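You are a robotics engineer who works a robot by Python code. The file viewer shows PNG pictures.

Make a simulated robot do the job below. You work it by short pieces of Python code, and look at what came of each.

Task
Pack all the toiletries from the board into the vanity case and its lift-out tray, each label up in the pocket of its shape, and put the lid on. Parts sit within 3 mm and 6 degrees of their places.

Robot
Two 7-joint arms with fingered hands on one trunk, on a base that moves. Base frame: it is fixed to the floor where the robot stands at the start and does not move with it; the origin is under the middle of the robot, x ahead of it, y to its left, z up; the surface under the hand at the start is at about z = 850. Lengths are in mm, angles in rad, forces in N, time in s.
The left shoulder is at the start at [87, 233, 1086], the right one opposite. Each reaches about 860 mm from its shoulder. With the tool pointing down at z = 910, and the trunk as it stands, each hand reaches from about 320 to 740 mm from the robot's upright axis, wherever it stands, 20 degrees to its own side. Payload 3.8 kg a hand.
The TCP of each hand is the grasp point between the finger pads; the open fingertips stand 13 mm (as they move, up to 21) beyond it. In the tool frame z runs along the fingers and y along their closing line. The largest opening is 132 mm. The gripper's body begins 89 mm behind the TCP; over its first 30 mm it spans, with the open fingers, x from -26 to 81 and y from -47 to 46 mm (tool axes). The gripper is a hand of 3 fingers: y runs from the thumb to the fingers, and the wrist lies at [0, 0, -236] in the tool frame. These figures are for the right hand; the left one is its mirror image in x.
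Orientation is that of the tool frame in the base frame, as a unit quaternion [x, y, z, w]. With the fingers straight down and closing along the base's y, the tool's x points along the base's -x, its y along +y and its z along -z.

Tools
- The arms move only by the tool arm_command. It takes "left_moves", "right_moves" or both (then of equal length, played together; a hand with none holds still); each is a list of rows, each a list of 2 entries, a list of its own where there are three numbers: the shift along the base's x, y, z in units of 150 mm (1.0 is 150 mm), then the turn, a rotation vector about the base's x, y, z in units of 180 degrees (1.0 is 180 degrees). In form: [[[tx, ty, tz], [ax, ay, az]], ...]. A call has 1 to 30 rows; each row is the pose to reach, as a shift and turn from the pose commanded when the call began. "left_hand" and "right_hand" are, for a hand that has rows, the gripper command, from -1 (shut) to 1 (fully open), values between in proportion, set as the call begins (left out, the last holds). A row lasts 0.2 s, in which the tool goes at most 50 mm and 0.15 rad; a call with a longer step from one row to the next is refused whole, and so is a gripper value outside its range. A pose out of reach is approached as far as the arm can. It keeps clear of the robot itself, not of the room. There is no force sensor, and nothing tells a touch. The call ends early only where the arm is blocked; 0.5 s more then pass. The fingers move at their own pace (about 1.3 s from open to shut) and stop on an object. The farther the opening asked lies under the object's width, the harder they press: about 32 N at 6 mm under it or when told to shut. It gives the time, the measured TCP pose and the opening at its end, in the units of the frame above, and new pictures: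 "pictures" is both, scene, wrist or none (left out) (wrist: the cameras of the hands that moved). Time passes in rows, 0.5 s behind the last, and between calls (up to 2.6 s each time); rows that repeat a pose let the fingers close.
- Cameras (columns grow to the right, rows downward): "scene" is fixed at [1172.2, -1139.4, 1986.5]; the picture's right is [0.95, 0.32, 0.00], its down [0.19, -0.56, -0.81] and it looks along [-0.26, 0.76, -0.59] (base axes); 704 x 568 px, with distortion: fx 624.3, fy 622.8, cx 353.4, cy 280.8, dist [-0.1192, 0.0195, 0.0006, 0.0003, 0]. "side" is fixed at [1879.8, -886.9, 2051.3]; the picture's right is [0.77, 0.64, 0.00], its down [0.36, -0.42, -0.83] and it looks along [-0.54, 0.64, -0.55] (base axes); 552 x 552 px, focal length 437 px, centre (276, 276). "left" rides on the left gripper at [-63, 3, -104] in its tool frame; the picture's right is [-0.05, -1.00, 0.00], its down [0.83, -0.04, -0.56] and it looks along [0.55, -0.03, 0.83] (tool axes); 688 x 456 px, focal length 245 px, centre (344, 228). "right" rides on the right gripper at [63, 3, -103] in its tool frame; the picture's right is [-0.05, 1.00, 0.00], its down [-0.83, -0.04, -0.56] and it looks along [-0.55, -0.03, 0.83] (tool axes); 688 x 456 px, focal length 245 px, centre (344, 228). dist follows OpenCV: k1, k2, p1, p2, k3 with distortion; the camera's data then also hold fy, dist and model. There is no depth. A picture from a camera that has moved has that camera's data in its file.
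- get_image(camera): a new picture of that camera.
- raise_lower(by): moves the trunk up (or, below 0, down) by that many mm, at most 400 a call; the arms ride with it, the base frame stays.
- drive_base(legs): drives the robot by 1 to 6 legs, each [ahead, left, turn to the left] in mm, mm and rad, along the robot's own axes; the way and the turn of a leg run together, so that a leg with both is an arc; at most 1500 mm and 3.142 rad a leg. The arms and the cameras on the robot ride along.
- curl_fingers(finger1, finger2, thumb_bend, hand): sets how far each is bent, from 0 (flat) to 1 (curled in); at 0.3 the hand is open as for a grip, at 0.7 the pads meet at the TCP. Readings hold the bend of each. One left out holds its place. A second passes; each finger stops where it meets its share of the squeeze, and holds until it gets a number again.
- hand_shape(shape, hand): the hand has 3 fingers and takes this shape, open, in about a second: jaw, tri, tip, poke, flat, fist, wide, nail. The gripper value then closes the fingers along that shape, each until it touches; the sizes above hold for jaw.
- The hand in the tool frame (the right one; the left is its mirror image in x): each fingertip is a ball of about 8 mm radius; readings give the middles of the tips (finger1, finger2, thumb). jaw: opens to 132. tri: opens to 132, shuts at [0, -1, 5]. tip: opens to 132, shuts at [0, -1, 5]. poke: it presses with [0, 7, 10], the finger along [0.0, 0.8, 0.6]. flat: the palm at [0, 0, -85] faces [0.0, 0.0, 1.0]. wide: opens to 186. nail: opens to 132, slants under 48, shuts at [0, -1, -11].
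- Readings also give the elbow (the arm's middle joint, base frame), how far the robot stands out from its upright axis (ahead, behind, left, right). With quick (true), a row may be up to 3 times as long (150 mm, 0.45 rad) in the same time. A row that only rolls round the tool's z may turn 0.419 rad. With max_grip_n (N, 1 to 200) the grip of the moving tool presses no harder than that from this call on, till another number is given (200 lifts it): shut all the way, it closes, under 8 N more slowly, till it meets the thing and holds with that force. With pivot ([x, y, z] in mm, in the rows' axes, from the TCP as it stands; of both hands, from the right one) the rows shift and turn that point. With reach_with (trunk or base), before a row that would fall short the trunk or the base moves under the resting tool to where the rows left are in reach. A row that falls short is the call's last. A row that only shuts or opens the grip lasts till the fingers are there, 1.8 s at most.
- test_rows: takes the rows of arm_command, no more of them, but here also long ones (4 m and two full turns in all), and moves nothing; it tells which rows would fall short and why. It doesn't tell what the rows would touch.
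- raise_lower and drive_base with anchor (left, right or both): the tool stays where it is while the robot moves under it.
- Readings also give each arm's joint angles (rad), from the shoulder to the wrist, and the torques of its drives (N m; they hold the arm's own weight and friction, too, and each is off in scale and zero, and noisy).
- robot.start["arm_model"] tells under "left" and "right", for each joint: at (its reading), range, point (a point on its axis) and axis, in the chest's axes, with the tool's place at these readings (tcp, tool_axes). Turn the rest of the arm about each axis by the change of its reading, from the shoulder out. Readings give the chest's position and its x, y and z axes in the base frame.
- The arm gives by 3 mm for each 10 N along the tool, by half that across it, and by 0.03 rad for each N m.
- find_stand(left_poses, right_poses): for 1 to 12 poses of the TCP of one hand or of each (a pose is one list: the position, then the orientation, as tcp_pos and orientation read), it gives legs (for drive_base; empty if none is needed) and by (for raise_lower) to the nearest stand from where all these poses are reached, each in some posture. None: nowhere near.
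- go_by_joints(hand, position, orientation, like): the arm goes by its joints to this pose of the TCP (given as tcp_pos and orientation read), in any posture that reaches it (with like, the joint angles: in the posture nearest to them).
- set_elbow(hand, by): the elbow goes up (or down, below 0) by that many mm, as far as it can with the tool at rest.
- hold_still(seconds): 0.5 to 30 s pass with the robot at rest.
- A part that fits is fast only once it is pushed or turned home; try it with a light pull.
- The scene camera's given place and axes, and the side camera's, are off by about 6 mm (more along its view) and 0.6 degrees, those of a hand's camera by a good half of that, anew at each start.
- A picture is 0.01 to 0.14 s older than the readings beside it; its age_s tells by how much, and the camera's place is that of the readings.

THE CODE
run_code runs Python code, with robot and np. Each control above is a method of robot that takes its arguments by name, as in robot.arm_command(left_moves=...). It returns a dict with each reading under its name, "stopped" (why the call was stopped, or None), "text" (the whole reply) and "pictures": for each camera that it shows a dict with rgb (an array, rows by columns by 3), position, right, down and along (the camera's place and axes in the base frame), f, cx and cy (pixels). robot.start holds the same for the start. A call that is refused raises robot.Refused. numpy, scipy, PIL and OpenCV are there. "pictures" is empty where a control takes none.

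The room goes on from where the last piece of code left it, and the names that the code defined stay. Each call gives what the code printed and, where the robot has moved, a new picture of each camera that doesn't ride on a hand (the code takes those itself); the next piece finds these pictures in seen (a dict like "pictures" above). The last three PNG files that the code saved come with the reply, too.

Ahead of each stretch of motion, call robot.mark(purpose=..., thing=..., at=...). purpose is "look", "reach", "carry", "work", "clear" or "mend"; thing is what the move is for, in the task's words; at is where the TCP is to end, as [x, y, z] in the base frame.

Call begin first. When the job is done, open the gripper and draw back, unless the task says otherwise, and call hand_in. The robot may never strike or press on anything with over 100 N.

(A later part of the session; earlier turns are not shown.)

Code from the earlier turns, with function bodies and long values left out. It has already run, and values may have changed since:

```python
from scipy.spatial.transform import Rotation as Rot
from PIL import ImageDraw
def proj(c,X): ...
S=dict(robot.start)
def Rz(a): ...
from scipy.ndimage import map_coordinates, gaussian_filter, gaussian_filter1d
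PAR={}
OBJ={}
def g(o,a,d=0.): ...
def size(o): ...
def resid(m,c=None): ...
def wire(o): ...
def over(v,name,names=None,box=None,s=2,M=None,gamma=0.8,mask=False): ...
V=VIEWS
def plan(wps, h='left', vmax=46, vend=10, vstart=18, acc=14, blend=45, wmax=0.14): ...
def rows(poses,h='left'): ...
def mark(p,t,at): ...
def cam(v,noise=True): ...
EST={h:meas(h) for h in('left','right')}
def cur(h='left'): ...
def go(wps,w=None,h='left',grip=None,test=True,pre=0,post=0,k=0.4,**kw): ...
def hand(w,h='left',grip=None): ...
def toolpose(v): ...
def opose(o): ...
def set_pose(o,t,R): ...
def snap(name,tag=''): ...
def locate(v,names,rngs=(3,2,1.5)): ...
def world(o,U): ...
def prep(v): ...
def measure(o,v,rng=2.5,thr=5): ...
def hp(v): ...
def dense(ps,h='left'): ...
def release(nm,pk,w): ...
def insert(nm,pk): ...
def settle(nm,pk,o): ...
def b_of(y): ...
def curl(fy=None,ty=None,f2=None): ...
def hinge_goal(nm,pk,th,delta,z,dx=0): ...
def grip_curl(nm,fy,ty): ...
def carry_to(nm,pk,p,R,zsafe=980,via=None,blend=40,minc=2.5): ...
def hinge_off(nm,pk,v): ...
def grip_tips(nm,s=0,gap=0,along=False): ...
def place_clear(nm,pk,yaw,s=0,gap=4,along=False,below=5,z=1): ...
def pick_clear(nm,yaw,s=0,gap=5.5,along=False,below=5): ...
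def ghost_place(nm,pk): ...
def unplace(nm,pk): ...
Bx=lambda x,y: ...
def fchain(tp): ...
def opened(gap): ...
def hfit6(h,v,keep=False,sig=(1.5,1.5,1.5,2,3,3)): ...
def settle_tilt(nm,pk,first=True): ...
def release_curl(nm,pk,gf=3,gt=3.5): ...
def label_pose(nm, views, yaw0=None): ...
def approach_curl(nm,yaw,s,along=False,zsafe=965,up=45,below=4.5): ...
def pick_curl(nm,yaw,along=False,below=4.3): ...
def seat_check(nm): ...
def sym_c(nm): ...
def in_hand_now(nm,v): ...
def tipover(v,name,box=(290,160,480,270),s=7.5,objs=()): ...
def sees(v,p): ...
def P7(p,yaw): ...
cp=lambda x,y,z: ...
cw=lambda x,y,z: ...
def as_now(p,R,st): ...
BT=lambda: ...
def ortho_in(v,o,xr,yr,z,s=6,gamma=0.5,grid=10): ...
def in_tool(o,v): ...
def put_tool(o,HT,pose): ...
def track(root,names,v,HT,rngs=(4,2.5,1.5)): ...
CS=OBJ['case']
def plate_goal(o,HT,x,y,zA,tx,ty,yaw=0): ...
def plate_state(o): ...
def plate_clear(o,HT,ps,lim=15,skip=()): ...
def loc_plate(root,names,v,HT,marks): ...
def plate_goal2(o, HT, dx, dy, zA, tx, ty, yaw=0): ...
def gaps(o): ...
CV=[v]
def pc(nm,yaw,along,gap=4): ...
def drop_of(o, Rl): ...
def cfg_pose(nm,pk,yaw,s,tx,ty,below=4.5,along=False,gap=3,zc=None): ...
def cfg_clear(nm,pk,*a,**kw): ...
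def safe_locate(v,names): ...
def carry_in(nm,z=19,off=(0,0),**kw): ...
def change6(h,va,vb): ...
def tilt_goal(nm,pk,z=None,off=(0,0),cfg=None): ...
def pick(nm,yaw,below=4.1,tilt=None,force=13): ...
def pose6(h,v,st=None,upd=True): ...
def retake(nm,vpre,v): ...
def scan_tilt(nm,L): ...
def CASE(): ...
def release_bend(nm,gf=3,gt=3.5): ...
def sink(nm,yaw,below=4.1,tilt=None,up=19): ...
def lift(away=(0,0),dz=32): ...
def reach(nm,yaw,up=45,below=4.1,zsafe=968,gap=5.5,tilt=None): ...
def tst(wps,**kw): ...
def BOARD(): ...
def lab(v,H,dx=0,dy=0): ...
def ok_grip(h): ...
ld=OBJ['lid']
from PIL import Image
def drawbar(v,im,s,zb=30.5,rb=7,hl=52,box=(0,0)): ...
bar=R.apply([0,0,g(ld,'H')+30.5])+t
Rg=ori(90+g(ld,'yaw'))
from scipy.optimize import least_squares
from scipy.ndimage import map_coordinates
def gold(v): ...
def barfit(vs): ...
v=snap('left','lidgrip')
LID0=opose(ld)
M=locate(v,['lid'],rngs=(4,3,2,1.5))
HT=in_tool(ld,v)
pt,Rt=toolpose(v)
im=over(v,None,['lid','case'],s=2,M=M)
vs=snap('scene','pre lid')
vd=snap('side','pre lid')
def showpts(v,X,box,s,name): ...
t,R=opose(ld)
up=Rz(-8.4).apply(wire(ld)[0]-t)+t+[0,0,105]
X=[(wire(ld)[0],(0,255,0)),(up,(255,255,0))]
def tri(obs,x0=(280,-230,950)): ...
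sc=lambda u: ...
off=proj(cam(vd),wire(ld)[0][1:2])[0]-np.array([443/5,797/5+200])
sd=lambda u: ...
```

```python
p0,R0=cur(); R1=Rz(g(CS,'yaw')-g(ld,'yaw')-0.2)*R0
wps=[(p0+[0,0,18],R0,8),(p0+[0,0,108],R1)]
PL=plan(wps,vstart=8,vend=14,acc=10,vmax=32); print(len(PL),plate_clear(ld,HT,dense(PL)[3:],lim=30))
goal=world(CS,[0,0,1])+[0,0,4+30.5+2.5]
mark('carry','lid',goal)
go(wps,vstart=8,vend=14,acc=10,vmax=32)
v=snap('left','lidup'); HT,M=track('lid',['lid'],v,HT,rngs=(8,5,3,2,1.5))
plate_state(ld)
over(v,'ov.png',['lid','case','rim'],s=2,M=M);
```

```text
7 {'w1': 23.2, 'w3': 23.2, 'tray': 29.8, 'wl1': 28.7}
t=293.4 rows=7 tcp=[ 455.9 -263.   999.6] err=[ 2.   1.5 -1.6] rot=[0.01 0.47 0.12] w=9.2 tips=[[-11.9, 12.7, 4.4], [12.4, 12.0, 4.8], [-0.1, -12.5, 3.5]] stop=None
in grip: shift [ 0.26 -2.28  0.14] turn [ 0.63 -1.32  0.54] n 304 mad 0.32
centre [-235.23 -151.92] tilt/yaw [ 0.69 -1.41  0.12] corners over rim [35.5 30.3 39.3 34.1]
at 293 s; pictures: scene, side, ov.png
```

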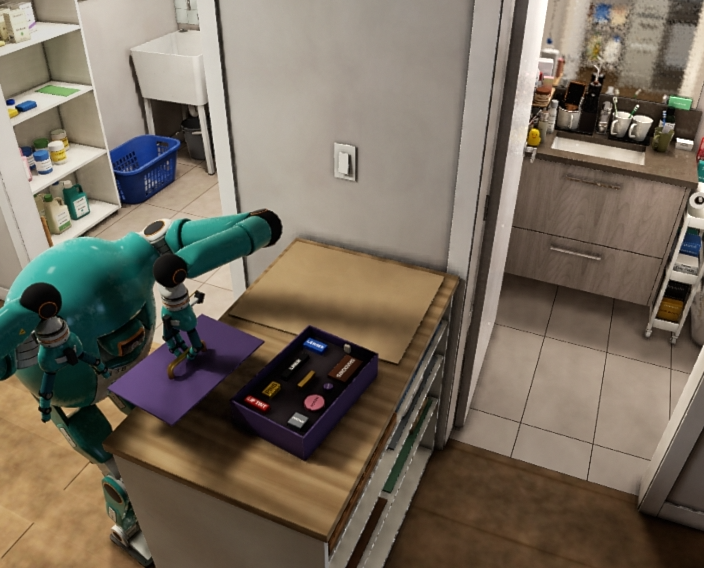

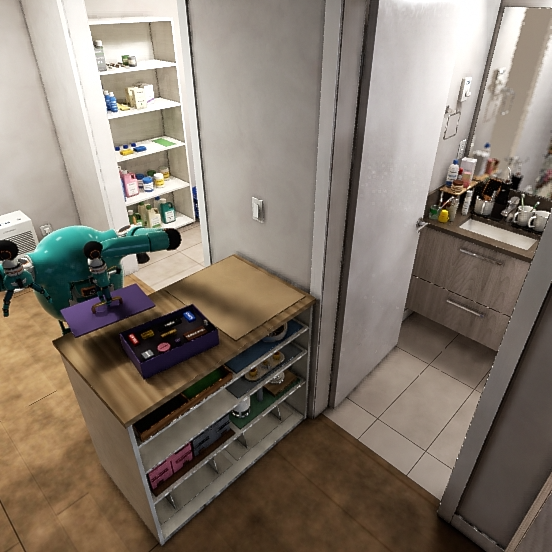

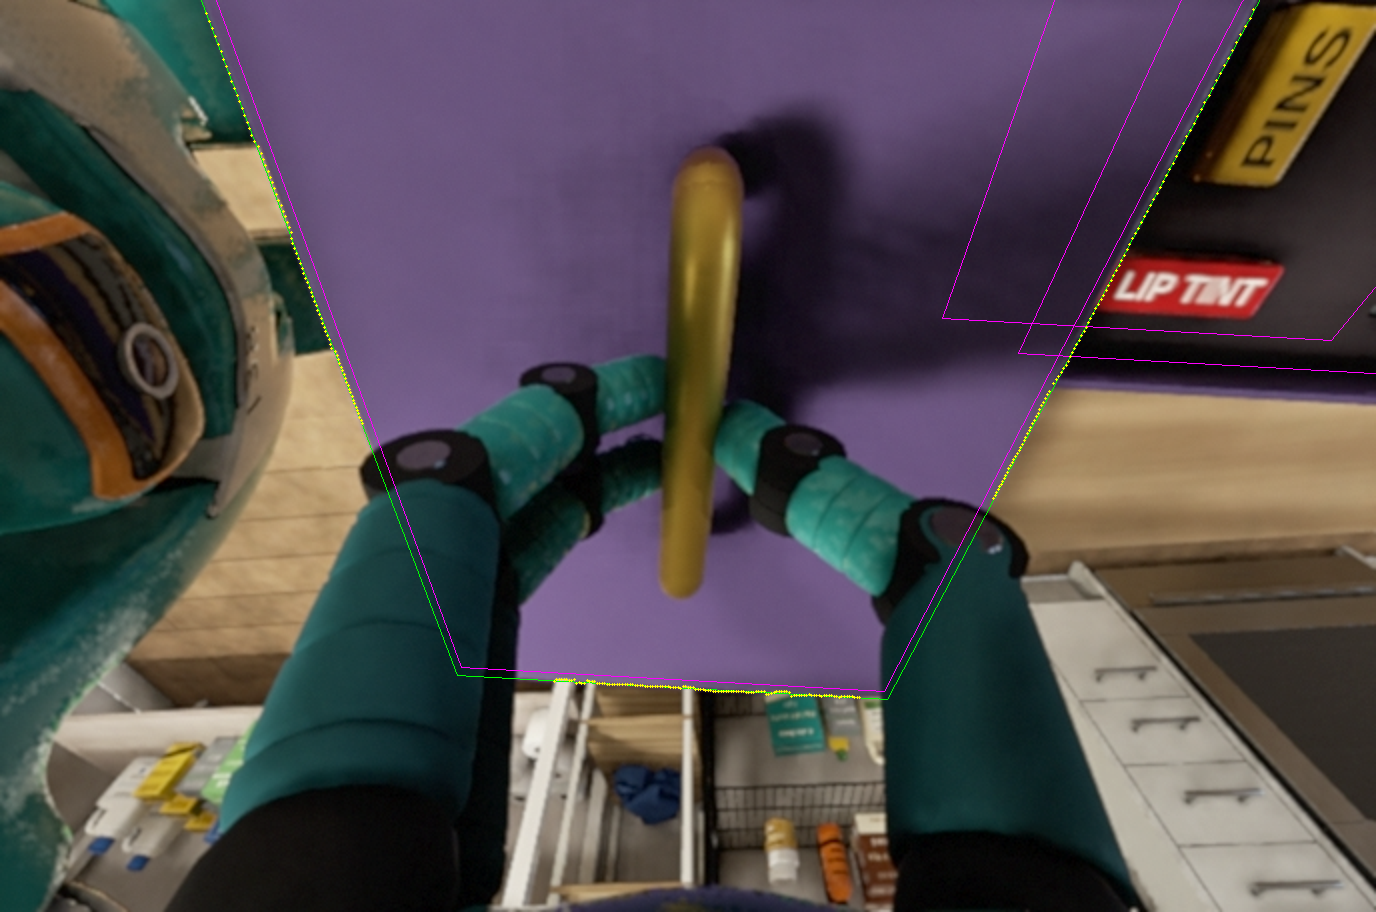

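```python
def edge1(G,c,P,n,lo,hi,sign):
    s=np.linspace(lo,hi,121); uv=proj(c,P+s[:,None]*n); pr=map_coordinates(G,[uv[:,1]-0.5,uv[:,0]-0.5],order=1)
    gr=sign*gaussian_filter1d(pr,5,order=1,mode='nearest'); j=int(np.clip(np.argmax(gr),1,119)); a,b,cc=gr[j-1:j+2]
    s0=s[j]+(s[1]-s[0])*0.5*(a-cc)/min(a-2*b+cc,-1e-9); return proj(c,(P+s0*n)[None])[0],s0
BY=np.r_[np.linspace(-46,-22,7),np.linspace(22,46,7)]
def barobs(v,t,R):
    G=gold(v); c=cam(v); C=c['position']; H=g(ld,'H'); ax=R.apply([0,1,0]); mids=[];ends=[]
    for y in BY:
        P=R.apply([0,y,H+30.5])+t; n=np.cross(ax,P-C); n/=np.linalg.norm(n)
        a=edge1(G,c,P,n,-11,-3,1)[1]; b=edge1(G,c,P,n,3,11,-1)[1]; mids.append(P+n*(a+b)/2)
    for sg,yy in((1,60),(-1,-52)):
        P=R.apply([0,yy,H+30.5])+t; d=(P-C)/np.linalg.norm(P-C); n=sg*(ax-d*(ax@d)); n/=np.linalg.norm(n)
        ends.append(P+n*edge1(G,c,P,n,1,12,-1)[1])
    return np.array(mids),np.array(ends),C
def barres(ob,t,R):
    mids,ends,C=ob; H=g(ld,'H'); ax=R.apply([0,1,0]); r=[]
    for y,Q in zip(BY,mids):
        P=R.apply([0,y,H+30.5])+t; n=np.cross(ax,Q-C); n/=np.linalg.norm(n); r.append((Q-P)@n)
    for (sg,yy),Q in zip(((1,60),(-1,-52)),ends):
        P=R.apply([0,yy,H+30.5])+t; d=(Q-C)/np.linalg.norm(Q-C); n=sg*(ax-d*(ax@d)); n/=np.linalg.norm(n); r.append((Q-P)@n)
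    return np.array(r)
for w in (V[170],V[172]):
    BR0=barres(barobs(w,*LID0),*LID0); print(w['id'],BR0.round(2))
BR0[:14]=BR0[:14].mean()
def lidfit(v,HT,rngs=(3,2,1.5),wb=3.0):
    put_tool(ld,HT,toolpose(v)); c=cam(v)
    for rg in rngs:
        t0,R0=opose(ld); m=measure(ld,v,rg); ob=barobs(v,t0,R0); Xl=m['U'][:,:3]*size(ld)
        def f(x):
            R=Rot.from_rotvec(np.radians(x[3:]))*R0; t=t0+x[:3]
            return np.r_[((proj(c,R.apply(Xl)+t)-m['uv'])*m['n']).sum(1)*m['w'],(barres(ob,t,R)-BR0)*wb*np.r_[np.ones(14),2,2]]
        r=least_squares(f,np.zeros(6),loss='cauchy',f_scale=0.5); set_pose(ld,t0+r.x[:3],Rot.from_rotvec(np.radians(r.x[3:]))*R0)
    H2=in_tool(ld,v); Jm=r.jac; sd=np.sqrt(np.diag(np.linalg.inv(Jm.T@Jm)))
    print('lid in tool',H2[0].round(2),'turn',np.degrees((HT[1].inv()*H2[1]).as_rotvec()).round(2),'bar',(H2[0]+H2[1].apply([0,0,g(ld,'H')+30.5])).round(2),'mad',np.median(np.abs(r.fun[:-16])).round(2),'bar res',(r.fun[-16:]/wb).round(1),'sd',sd.round(2))
    return H2,[m]
vu=v
HTg=(toolpose(V[173])[1].inv().apply(LID0[0]-toolpose(V[173])[0]),toolpose(V[173])[1].inv()*LID0[1])
HT0,_=lidfit(V[173],HTg); HT,M=lidfit(vu,HT0,rngs=(6,4,2,1.5)); plate_state(ld)
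st,M2=loc_plate('lid',['lid'],vu,HT,['t_tint','t_pins','p_tint','p_pins','case','rim'] if 't_tint' in OBJ else CASE()+['case','rim'])
over(vu,'ov.png',['lid']+CASE(),s=2,M=M+M2);
```

```text
170 [-0.12 -0.16 -0.19 -0.24 -0.27 -0.1  -0.1  -0.15 -0.11 -0.22 -0.2  -0.19 -0.03 -0.06  1.71  4.16]
172 [ 0.07 -0.12 -0.11 -0.18 -0.12 -0.19 -0.12 -0.06  0.03 -1.65 -1.68 -1.68 -1.66 -0.11  2.15  3.84]
lid in tool [ 1.49 -0.76 36.9 ] turn [ 0.07 -0.42  0.16] bar [ 1.63 -0.34  2.41] mad 0.11 bar res [ 0.1 -0.   0.   0.1  0.   0.   0.   0.   0.   0.   0.1  0.1  0.1  0.3 -0.1 -0.1] sd [0.08 0.19 0.12 0.06 0.07 0.11]
lid in tool [ 1.4  -1.24 36.5 ] turn [ 0.23 -1.03  0.2 ] bar [ 1.68 -0.19  2.01] mad 0.28 bar res [ 0.2  0.2  0.1  0.   0.1 -0.1 -0.  -0.1 -0.1 -0.1  0.   0.   0.   0.1  0.1 -0.7] sd [0.1  0.19 0.08 0.05 0.08 0.12]
centre [-235.62 -149.58] tilt/yaw [ 0.35 -1.55 -0.06] corners over rim [37.  31.3 39.  33.3]
view 176 n 315 mad 0.45 corr [ 1.44  0.25 -0.75 -0.    0.03  0.19] vs reading [-0.4 -1.1 -0.4]
   p_tint 47 [0.36 0.5  0.74]
   p_pins 55 [-0.88 -0.03  0.25]
   case 91 [1.   1.26 1.51]
   rim 122 [-0.53 -0.31 -0.09]
centre [-234.27 -149.03] tilt/yaw [ 0.35 -1.52  0.13] corners over rim [36.2 30.6 38.1 32.6]
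at 293 s; pictures: ov.png
```

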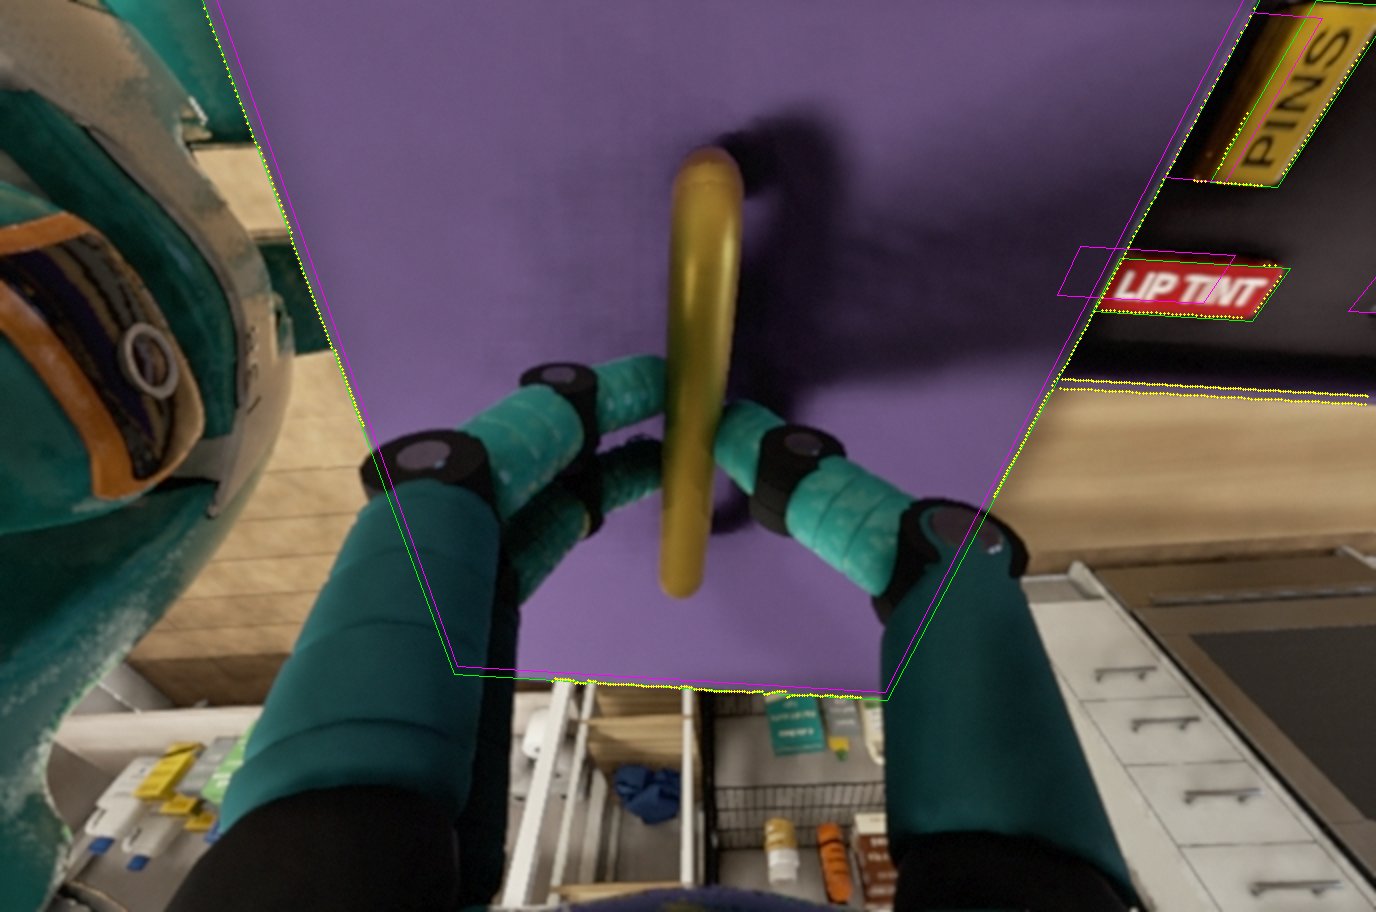

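```python
BR0[:14]=-0.14
HT,M=lidfit(vu,HT); plate_state(ld)
gA=plate_goal2(ld,HT,-17,26,9,1.2,2.0); p0,R0=cur()
mid=gA[0]+(p0-gA[0])*np.array([0.22,0.22,0])+[0,0,17]
wps=[(mid,gA[1],40),gA]
PL=plan(wps,vstart=10,vend=7,acc=10,vmax=42)
print(len(PL),gA[0],plate_clear(ld,HT,dense(PL),lim=30))
print(np.array([p for p,_ in PL]).round(0))
gB=plate_goal2(ld,HT,-2.5,2.5,1,1.2,2.0); gC=plate_goal2(ld,HT,0,0,-4,0,0)
print(robot.test_rows(left_moves=rows(PL+[gB,gC]))['text'])
```

```text
lid in tool [ 1.41 -1.5  36.49] turn [-0.01  0.2  -0.02] bar [ 1.68 -0.58  2.  ] mad 0.26 bar res [ 0.2  0.1  0.1 -0.   0.1 -0.1 -0.1 -0.1 -0.1 -0.1 -0.   0.   0.   0.1  0.1 -0.6] sd [0.1  0.19 0.08 0.05 0.08 0.12]
centre [-234.   -149.03] tilt/yaw [ 0.35 -1.32  0.12] corners over rim [35.9 31.  37.8 32.9]
12 [ 707.15531278 -141.38266048  980.80031232] {'w0': 15.1, 'w1': 15.6, 'w2': 15.1, 'w3': 16.7, 'tab': 22.2, 'p_shadows': 28.4, 'p_lenses': 30.0, 'p_tint': 23.8, 'p_rouge': 23.6, 'p_brows': 23.0, 'p_glitter': 24.6, 'p_pins': 28.4}
[[ 464. -260.  999.]
 [ 480. -252.  999.]
 [ 504. -240.  999.]
 [ 536. -225.  999.]
 [ 572. -207.  998.]
 [ 605. -191.  998.]
 [ 634. -177.  997.]
 [ 658. -165.  994.]
 [ 677. -156.  990.]
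 [ 692. -149.  985.]
 [ 702. -144.  982.]
 [ 707. -141.  981.]]
every row is in reach
left fingertips at the last pose, as now bent (base frame): [[707.0, -156.0, 958.0], [702.0, -179.0, 958.0], [728.0, -173.0, 960.0]]
at 293 s; pictures: scene, side
```

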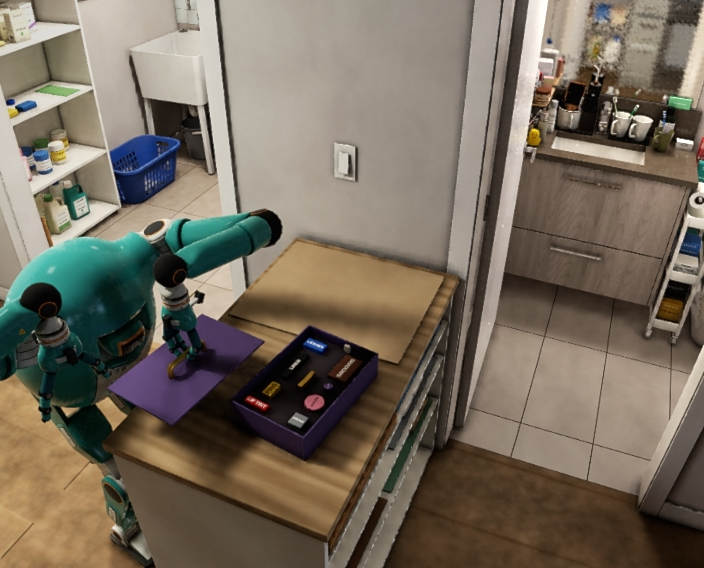

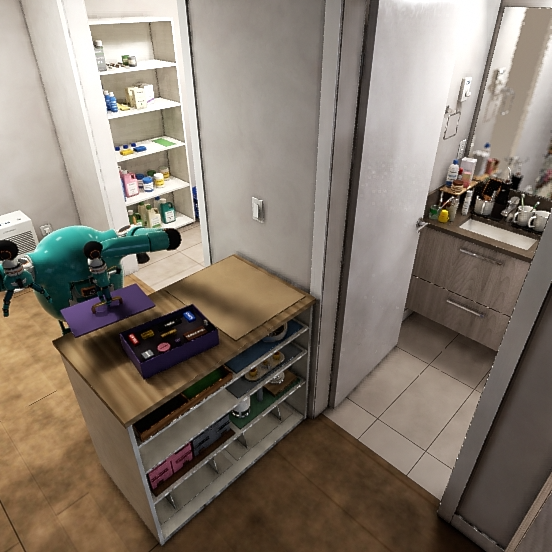

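```python
gA=plate_goal2(ld,HT,-19,30,7.5,1.2,2.0); p0,R0=cur()
mid=gA[0]+(p0-gA[0])*np.array([0.22,0.22,0])+[0,0,18]
wps=[(mid,gA[1],40),gA]
print(plate_clear(ld,HT,dense(plan(wps,vstart=10,vend=7,acc=10,vmax=42)),lim=22))
go(wps,vstart=10,vend=7,acc=10,vmax=42)
va=snap('left','lid over'); HT,M=lidfit(va,HT,rngs=(6,4,2,1.5)); plate_state(ld)
vr=snap('right','lid over'); vs=snap('scene','lid over')
over(va,'ov.png',['lid','case','rim'],s=2,M=M);
Image.fromarray(va['rgb']).resize((1376,912),Image.LANCZOS).save('lf.png')
```

```text
{'w0': 16.0, 'w1': 14.1, 'w2': 13.5, 'w3': 17.3, 'tab': 20.7, 'p_brows': 21.3}
t=296.4 rows=12 tcp=[ 705.6 -136.5  981.2] err=[-0.5  0.5  1.9] rot=[-0.09 -0.1  -0.01] w=9.3 tips=[[-11.6, 11.0, 5.1], [12.4, 12.0, 4.8], [-0.1, -12.5, 3.5]] stop=None
lid in tool [ 5.36 -1.86 36.49] turn [ 0.44 -1.17  0.13] bar [ 5.9  -0.23  2.03] mad 0.1 bar res [-0.1  0.  -0.1  0.  -0.1 -0.1 -0.3 -0.4 -0.2 -0.2 -0.2 -0.2 -0.1 -0.1  3.6 -4.2] sd [0.17 0.64 0.1  0.09 0.1  0.07]
centre [-18.29  26.22] tilt/yaw [ 1.49  0.6  -0.  ] corners over rim [ 9.9 12.1 18.2 20.4]
at 296 s; pictures: scene, side, ov.png, lf.png
```

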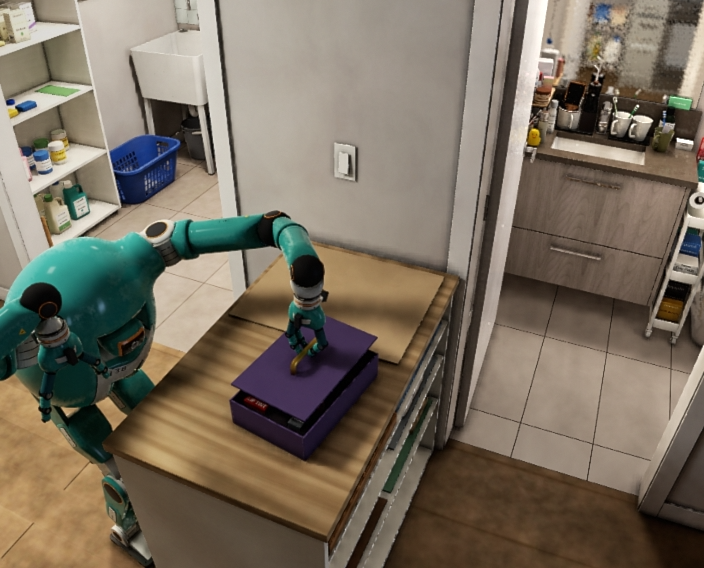

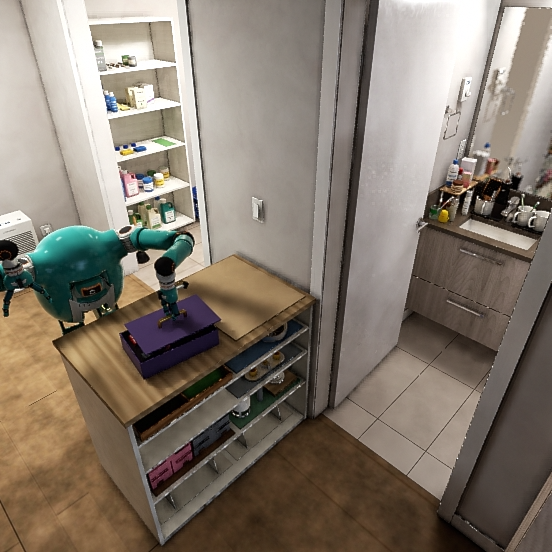

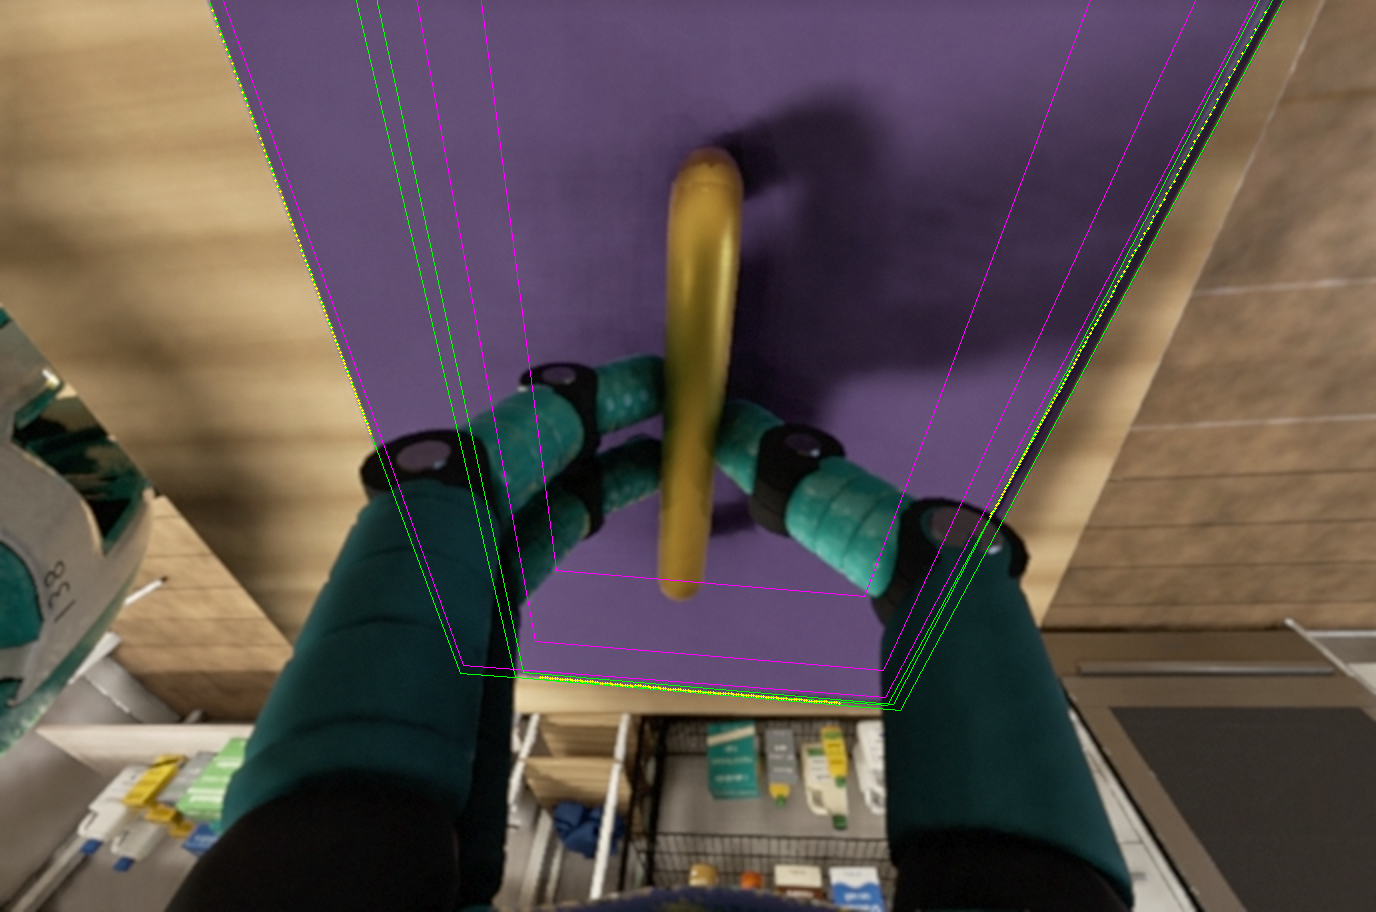

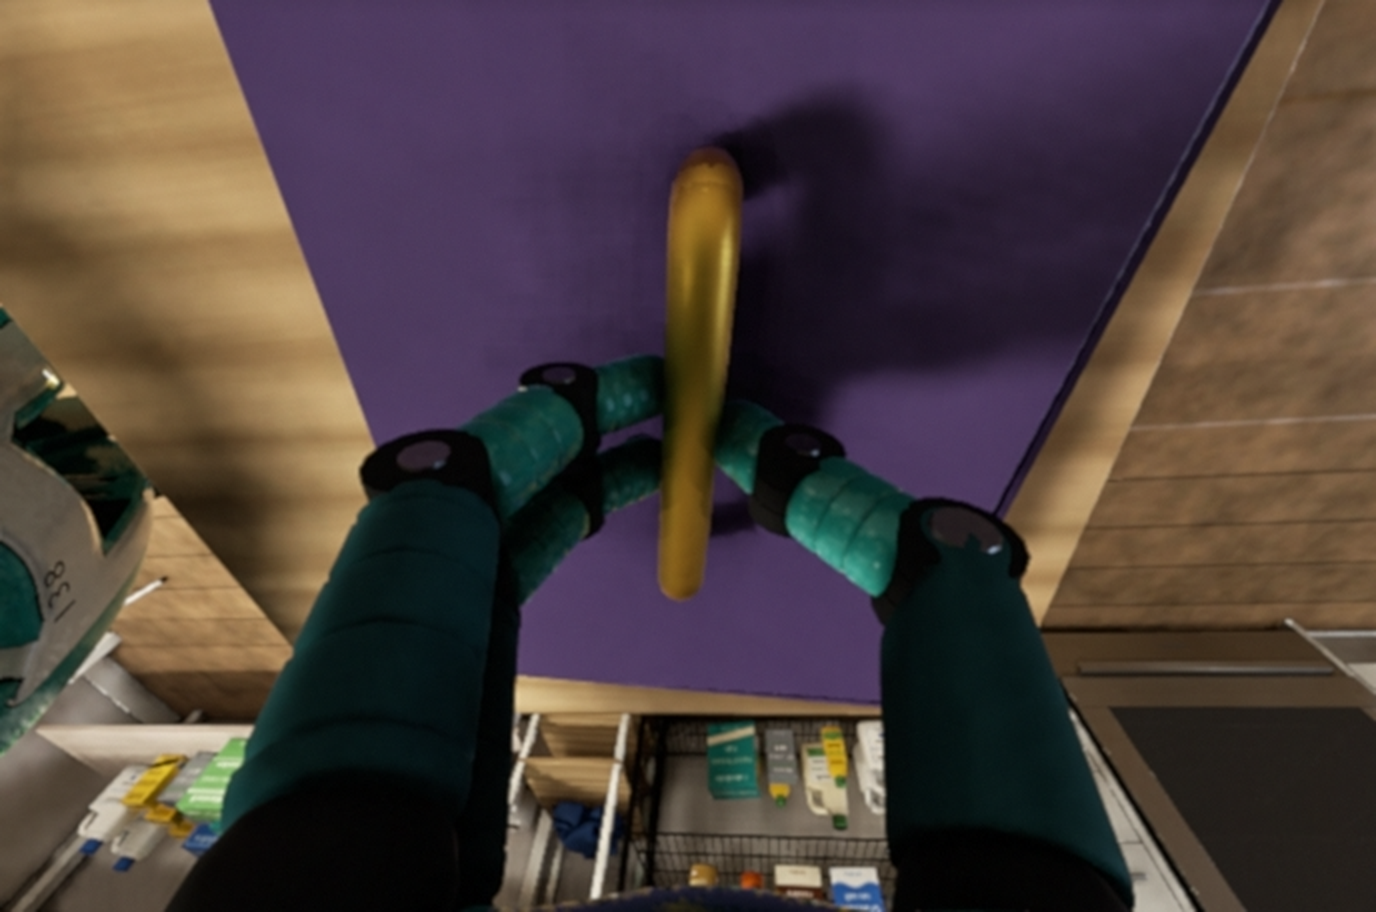

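```python
def crop(v,box,s,name,gain=1.0,gamma=0.6):
    a=255*np.clip(gain*v['rgb']/255.,0,1)**gamma; im=Image.fromarray(a.astype(np.uint8)).crop(box); im=im.resize((im.width*s,im.height*s),Image.BICUBIC)
    if name: im.save(name)
    return im
a=crop(va,(250,325,450,365),7,None); b=crop(vu,(250,325,450,365),7,None)
im=Image.new('RGB',(1400,560)); im.paste(a,(0,0)); im.paste(b,(0,280)); im.save('a.png')
crop(va,(480,0,660,270),4,'b.png',gain=1.6)
Image.fromarray(vr['rgb']).crop((400,150,688,400)).resize((1152,1000),Image.BICUBIC).save('c.png')
```

```text
at 296 s; pictures: a.png, b.png, c.png
```

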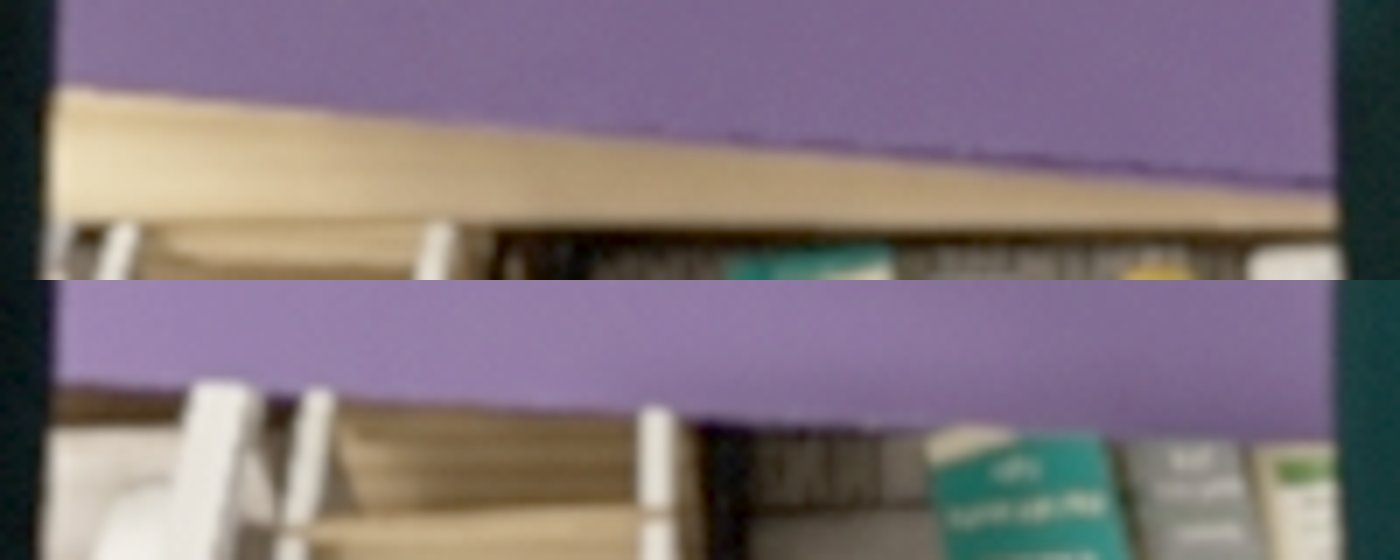

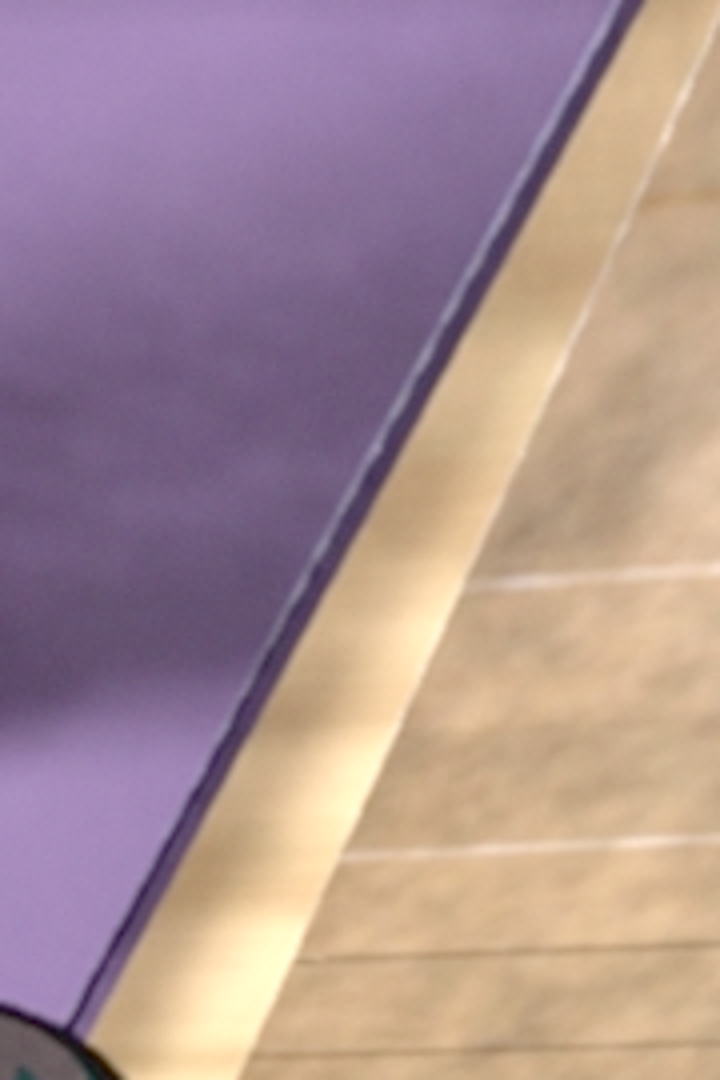

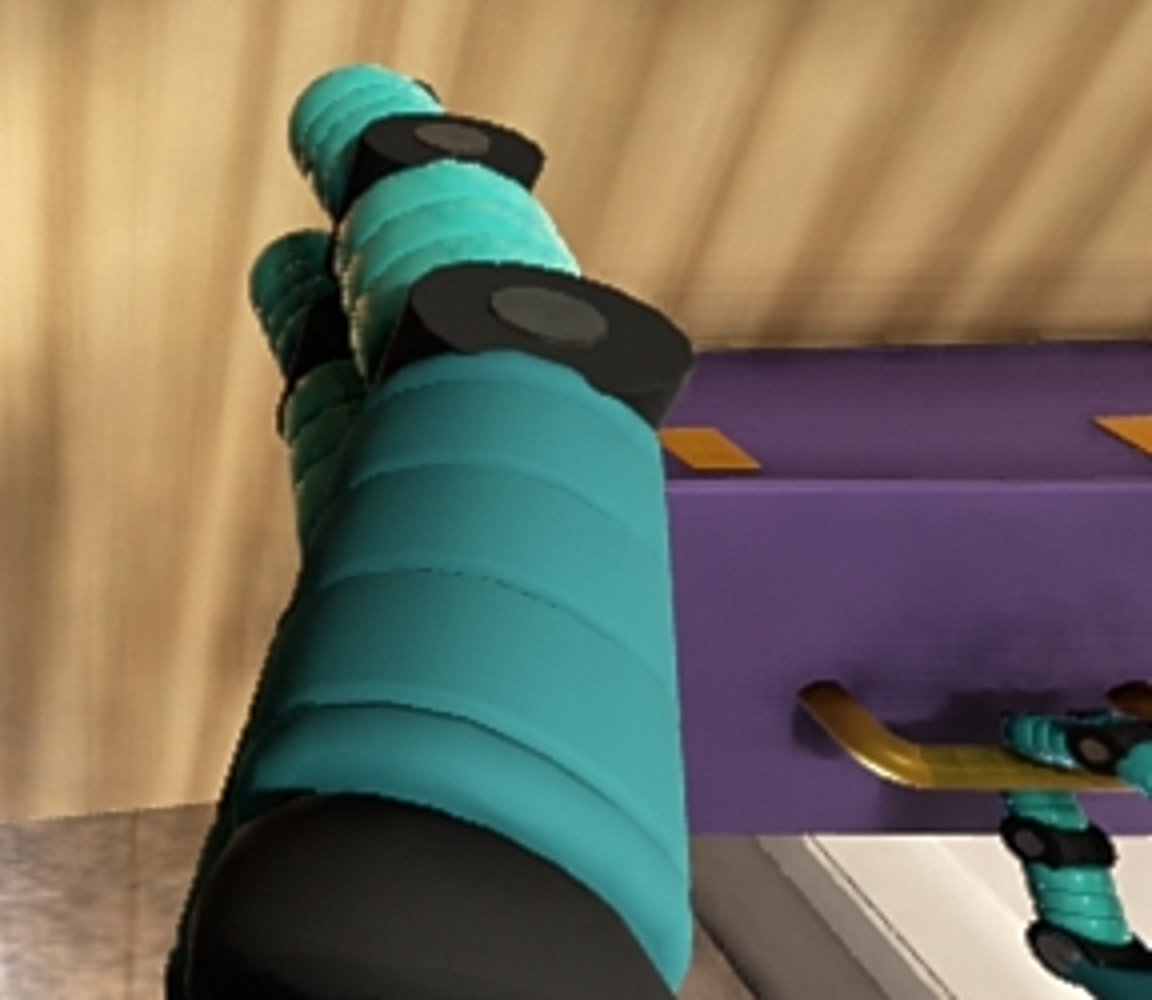

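```python
f0=ld['filt']
def lidfilt(U,K,v):
    ok=(K==0)&(U[:,2]>0.99)
    if v['name']=='left' and v.get('farmax'):
        uv=proj(cam(v),world(ld,U)); ok&=~((U[:,1]<-0.999)&(uv[:,0]>v['farmax']))
    return ok
ld['filt']=lidfilt; va['farmax']=322
HTu,_=lidfit(vu,HT0,rngs=(6,4,2,1.5))
st=(HTu[0]+[0,-0.5,0],HTu[1]*Rot.from_rotvec(np.radians([0.1,-1.0,0.1])))
HT,M=lidfit(va,st,rngs=(3,2,1.5),wb=4); plate_state(ld)
def sil(v,side,us,rng=3.0):
    # outer top edge of the case against the table: offset in mm (outward +) from the model, measured in the rim plane
    t,R=opose(CS); s=size(CS); c=cam(v); G=gold(v); out=[]
    prep(v)
    for u in us:
        P,n=([s[0],u,s[2]],[1,0,0]) if side=='x' else ([u,-s[1],s[2]],[0,-1,0])
        P=R.apply(P)+t; n=R.apply(n); uv=proj(c,P[None])[0]
        if (P-c['position'])@c['along']<20 or not(8<uv[0]<680 and 6<uv[1]<450) or v['_m'][int(uv[1]),int(uv[0])]: continue
        out.append((u,edge1(G,c,P,n,-rng*2,rng*2,1)[1],*uv))
    return np.array(out)
for w in CV[-9:]+[va]:
    o1=sil(w,'x',np.linspace(-60,120,37)); o2=sil(w,'y',np.linspace(-10 if w is va else -60,80,28))
    tp=opose(CS)[1].inv().apply(cam(w)['position']-opose(CS)[0])
    print(w['id'],'cam',tp.round(0),'x',len(o1),np.polyfit(o1[:,0]/100,o1[:,1],1).round(2) if len(o1)>5 else None,'y',len(o2),np.percentile(o2[:,1],[25,50,75]).round(2) if len(o2)>5 else None,'vs reading',(toolpose(w)[0]-w['tcp']).round(1))
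print(o2.round(1))
```

```text
lid in tool [ 1.41 -1.5  36.49] turn [ 0.22 -0.84  0.18] bar [ 1.69 -0.58  2.  ] mad 0.26 bar res [ 0.2  0.1  0.1 -0.   0.1 -0.1 -0.1 -0.1 -0.1 -0.1 -0.   0.   0.   0.1  0.1 -0.6] sd [0.1  0.19 0.08 0.05 0.08 0.12]
lid in tool [ 3.69 -1.97 36.43] turn [ 0.31 -0.08  0.01] bar [ 4.21 -0.39  1.97] mad 0.09 bar res [ 0.1  0.2  0.1  0.2  0.  -0.   0.  -0.2 -0.2 -0.1 -0.1 -0.   0.   0.   0.  -2.7] sd [0.07 0.12 0.06 0.06 0.06 0.07]
centre [-18.19  27.9 ] tilt/yaw [ 1.46  0.69 -0.01] corners over rim [ 9.9 12.4 18.  20.5]
158 cam [-53.  -4. 176.] x 0 None y 15 [-0.07  0.08  0.13] vs reading [-0.7 -1.4 -0.7]
159 cam [-54.  -4. 169.] x 0 None y 15 [-0.1  -0.02  0.05] vs reading [-0.7 -0.9  0.1]
160 cam [-55.  -4. 169.] x 0 None y 15 [-0.08 -0.02  0.13] vs reading [-0.7 -0.9  0. ]
161 cam [-54.  -5. 206.] x 6 [-1.23 -1.19] y 18 [-0.78 -0.65 -0.54] vs reading [-1.2 -0.8 -0.3]
165 cam [-50.  89. 185.] x 18 [-0.33 -0.68] y 6 [1.14 1.8  2.62] vs reading [-0.8 -0.8 -0.7]
166 cam [-53.  92. 178.] x 17 [-0.8  -0.49] y 0 None vs reading [ 0.2 -1.2 -0.9]
167 cam [-54.  93. 170.] x 16 [-1.38 -0.3 ] y 0 None vs reading [-0.3 -1.2 -0.6]
168 cam [-54.  93. 169.] x 16 [-1.3  -0.26] y 0 None vs reading [-0.2 -1.1 -0.5]
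169 cam [-53.  94. 205.] x 23 [-0.12 -1.05] y 23 [-1.05 -0.1   0.23] vs reading [-1.1 -2.   0.9]
177 cam [-16.  94. 231.] x 30 [-0.16 -0.02] y 25 [-1.71 -1.28 -0.94] vs reading [ 0.8 -0.2 -1.2]
[[-10.   -1.8 344.3 346.2]
 [ -6.7  -0.9 347.4 346.4]
 [ -3.3  -1.3 350.5 346.7]
 [  0.   -1.7 353.5 347. ]
 [  3.3  -0.6 356.6 347.2]
 [  6.7  -1.2 359.6 347.5]
 [ 10.   -1.4 362.7 347.7]
 [ 13.3  -1.8 365.7 348. ]
 [ 16.7  -0.9 368.8 348.3]
 [ 20.   -1.1 371.9 348.5]
 [ 23.3  -1.6 374.9 348.8]
 [ 26.7  -1.9 378.  349.1]
 [ 30.   -2.2 381.1 349.3]
 [ 33.3  -1.3 384.1 349.6]
 [ 36.7  -1.6 387.2 349.8]
 [ 40.   -1.9 390.3 350.1]
 [ 43.3  -0.8 393.3 350.4]
 [ 46.7  -1.2 396.4 350.6]
 [ 50.   -1.8 399.5 350.9]
 [ 53.3  -0.6 402.6 351.2]
 [ 56.7  -0.9 405.6 351.4]
 [ 60.   -1.3 408.7 351.7]
 [ 63.3  -1.2 411.8 352. ]
 [ 66.7  -0.6 414.9 352.2]
 [ 70.   -1.  417.9 352.5]]
at 296 s; pictures: none, as the robot has not moved
```

```python
im=Image.new('RGB',(1440,960))
for i,w in enumerate([V[173],vu,va]):
    im.paste(crop(w,(325,60,385,120),8,None),(480*i,0)); im.paste(crop(w,(310,260,370,320),8,None),(480*i,480))
im.save('a.png')
def hue(v):
    a=v['rgb'].astype(float)+4; return (a[...,0]-a[...,2])/(a.sum(-1))
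for w in [V[172],V[173],vu,va]:
    Hh=hue(w); out=[]
    for (x0,x1,y0,y1) in ((351,357,64,86),(338,343,288,310)):
        pr=Hh[y0:y1,x0:x1].mean(1); mid=(pr[:3].mean()+pr[-3:].mean())/2; k=np.where(np.diff(np.sign(pr-mid)))[0][0]
        out.append(y0+k+(mid-pr[k])/(pr[k+1]-pr[k]))
    print(w['id'],np.round(out,2))
```

```text
172 [ 74.41 296.98]
173 [ 74.47 298.75]
176 [ 74.6  298.35]
177 [ 74.54 299.06]
at 296 s; pictures: a.png
```

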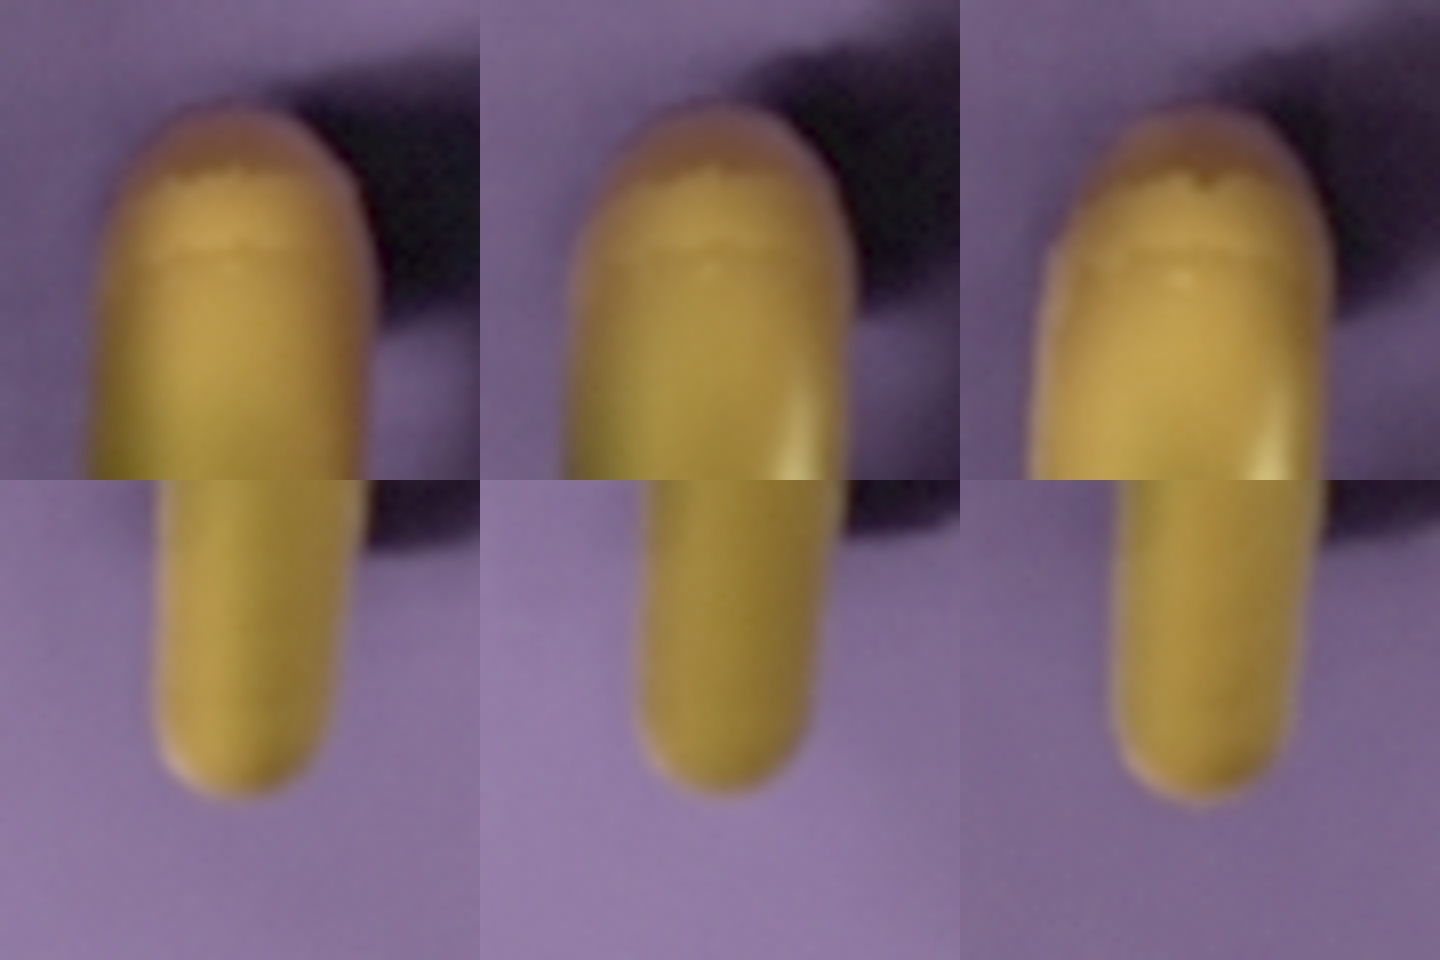

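```python
def cross(G,c,P,n,lo,hi):
    s=np.linspace(lo,hi,141); uv=proj(c,P+s[:,None]*n); pr=gaussian_filter1d(map_coordinates(G,[uv[:,1]-0.5,uv[:,0]-0.5],order=1),2,mode='nearest')
    mid=(pr[:15].mean()+pr[-15:].mean())/2; k=np.where(np.diff(np.sign(pr-mid)))[0][-1]
    return s[k]+(s[1]-s[0])*(mid-pr[k])/(pr[k+1]-pr[k])
def barobs(v,t,R):
    G=gaussian_filter1d(hue(v),0.7,axis=1); c=cam(v); C=c['position']; H=g(ld,'H'); ax=R.apply([0,1,0]); mids=[];ends=[]; G2=gold(v)
    for y in BY:
        P=R.apply([0,y,H+30.5])+t; n=np.cross(ax,P-C); n/=np.linalg.norm(n)
        a=cross(G,c,P,-n,3,10); b=cross(G,c,P,n,3,10); mids.append(P+n*(b-a)/2)
    for sg,yy in((1,60),(-1,-52)):
        P=R.apply([0,yy,H+30.5])+t; d=(P-C)/np.linalg.norm(P-C); n=sg*(ax-d*(ax@d)); n/=np.linalg.norm(n)
        ends.append(P+n*cross(G,c,P,n,-2,13))
    return np.array(mids),np.array(ends),C
for w in (V[170],V[172]):
    BR0=barres(barobs(w,*LID0),*LID0); print(w['id'],BR0.round(2))
BR0[:14]=np.median(BR0[:14])
HT0,_=lidfit(V[173],HTg,wb=4); HTu,_=lidfit(vu,HTu,wb=4)
HT,M=lidfit(va,(HTu[0]+[0,-0.5,0],HTu[1]*Rot.from_rotvec(np.radians([0.1,-1.0,0.1]))),wb=4); plate_state(ld)
r=resid(M[0]); U=M[0]['U']
for nm,k in(('+x',U[:,0]>0.999),('-x',U[:,0]<-0.999),('-y',U[:,1]<-0.999)): print(nm,k.sum(),np.percentile(r[k],[10,50,90]).round(2))
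```

```text
170 [-0.08 -0.05 -0.3  -0.73 -0.59 -0.14 -0.04 -0.38 -0.41 -0.52 -0.36 -0.28 -0.17 -0.09  1.44  3.92]
172 [ 0.09  0.   -0.02 -0.06 -0.41 -0.81 -0.22 -0.3  -0.12 -0.02 -0.15 -0.46 -0.28 -0.2   1.99  3.63]
lid in tool [ 0.54 -1.07 36.85] turn [-0.13 -0.19 -0.06] bar [ 0.56 -0.79  2.35] mad 0.12 bar res [ 0.1  0.1  0.1  0.1 -0.3 -0.5  0.  -0.4 -0.5 -0.4 -0.3  0.   0.3  0.5 -2.4  1.1] sd [0.12 0.99 0.14 0.18 0.09 0.13]
lid in tool [ 1.47 -1.81 36.48] turn [-0.    0.24 -0.04] bar [ 1.74 -1.02  1.99] mad 0.26 bar res [ 0.6  0.6  0.6  0.5  0.5 -0.1  0.  -0.  -0.3 -0.2 -0.2 -0.2 -0.   0.2  0.  -0.9] sd [0.1  0.13 0.08 0.05 0.09 0.13]
lid in tool [ 3.76 -2.26 36.45] turn [ 0.35 -0.12  0.07] bar [ 4.3  -0.79  1.99] mad 0.07 bar res [ 0.6  0.7  0.6  0.6  0.6  0.2 -0.1  0.  -0.2 -0.1 -0.3 -0.2 -0.   0.1  5.3 -2.7] sd [0.21 0.71 0.1  0.1  0.09 0.08]
centre [-17.89  27.82] tilt/yaw [1.49 0.89 0.01] corners over rim [ 9.4 12.6 17.7 20.9]
+x 107 [-0.19  0.01  0.17]
-x 84 [-0.05 -0.    0.06]
-y 41 [-0.56  0.08  0.36]
at 296 s; pictures: none, as the robot has not moved
```

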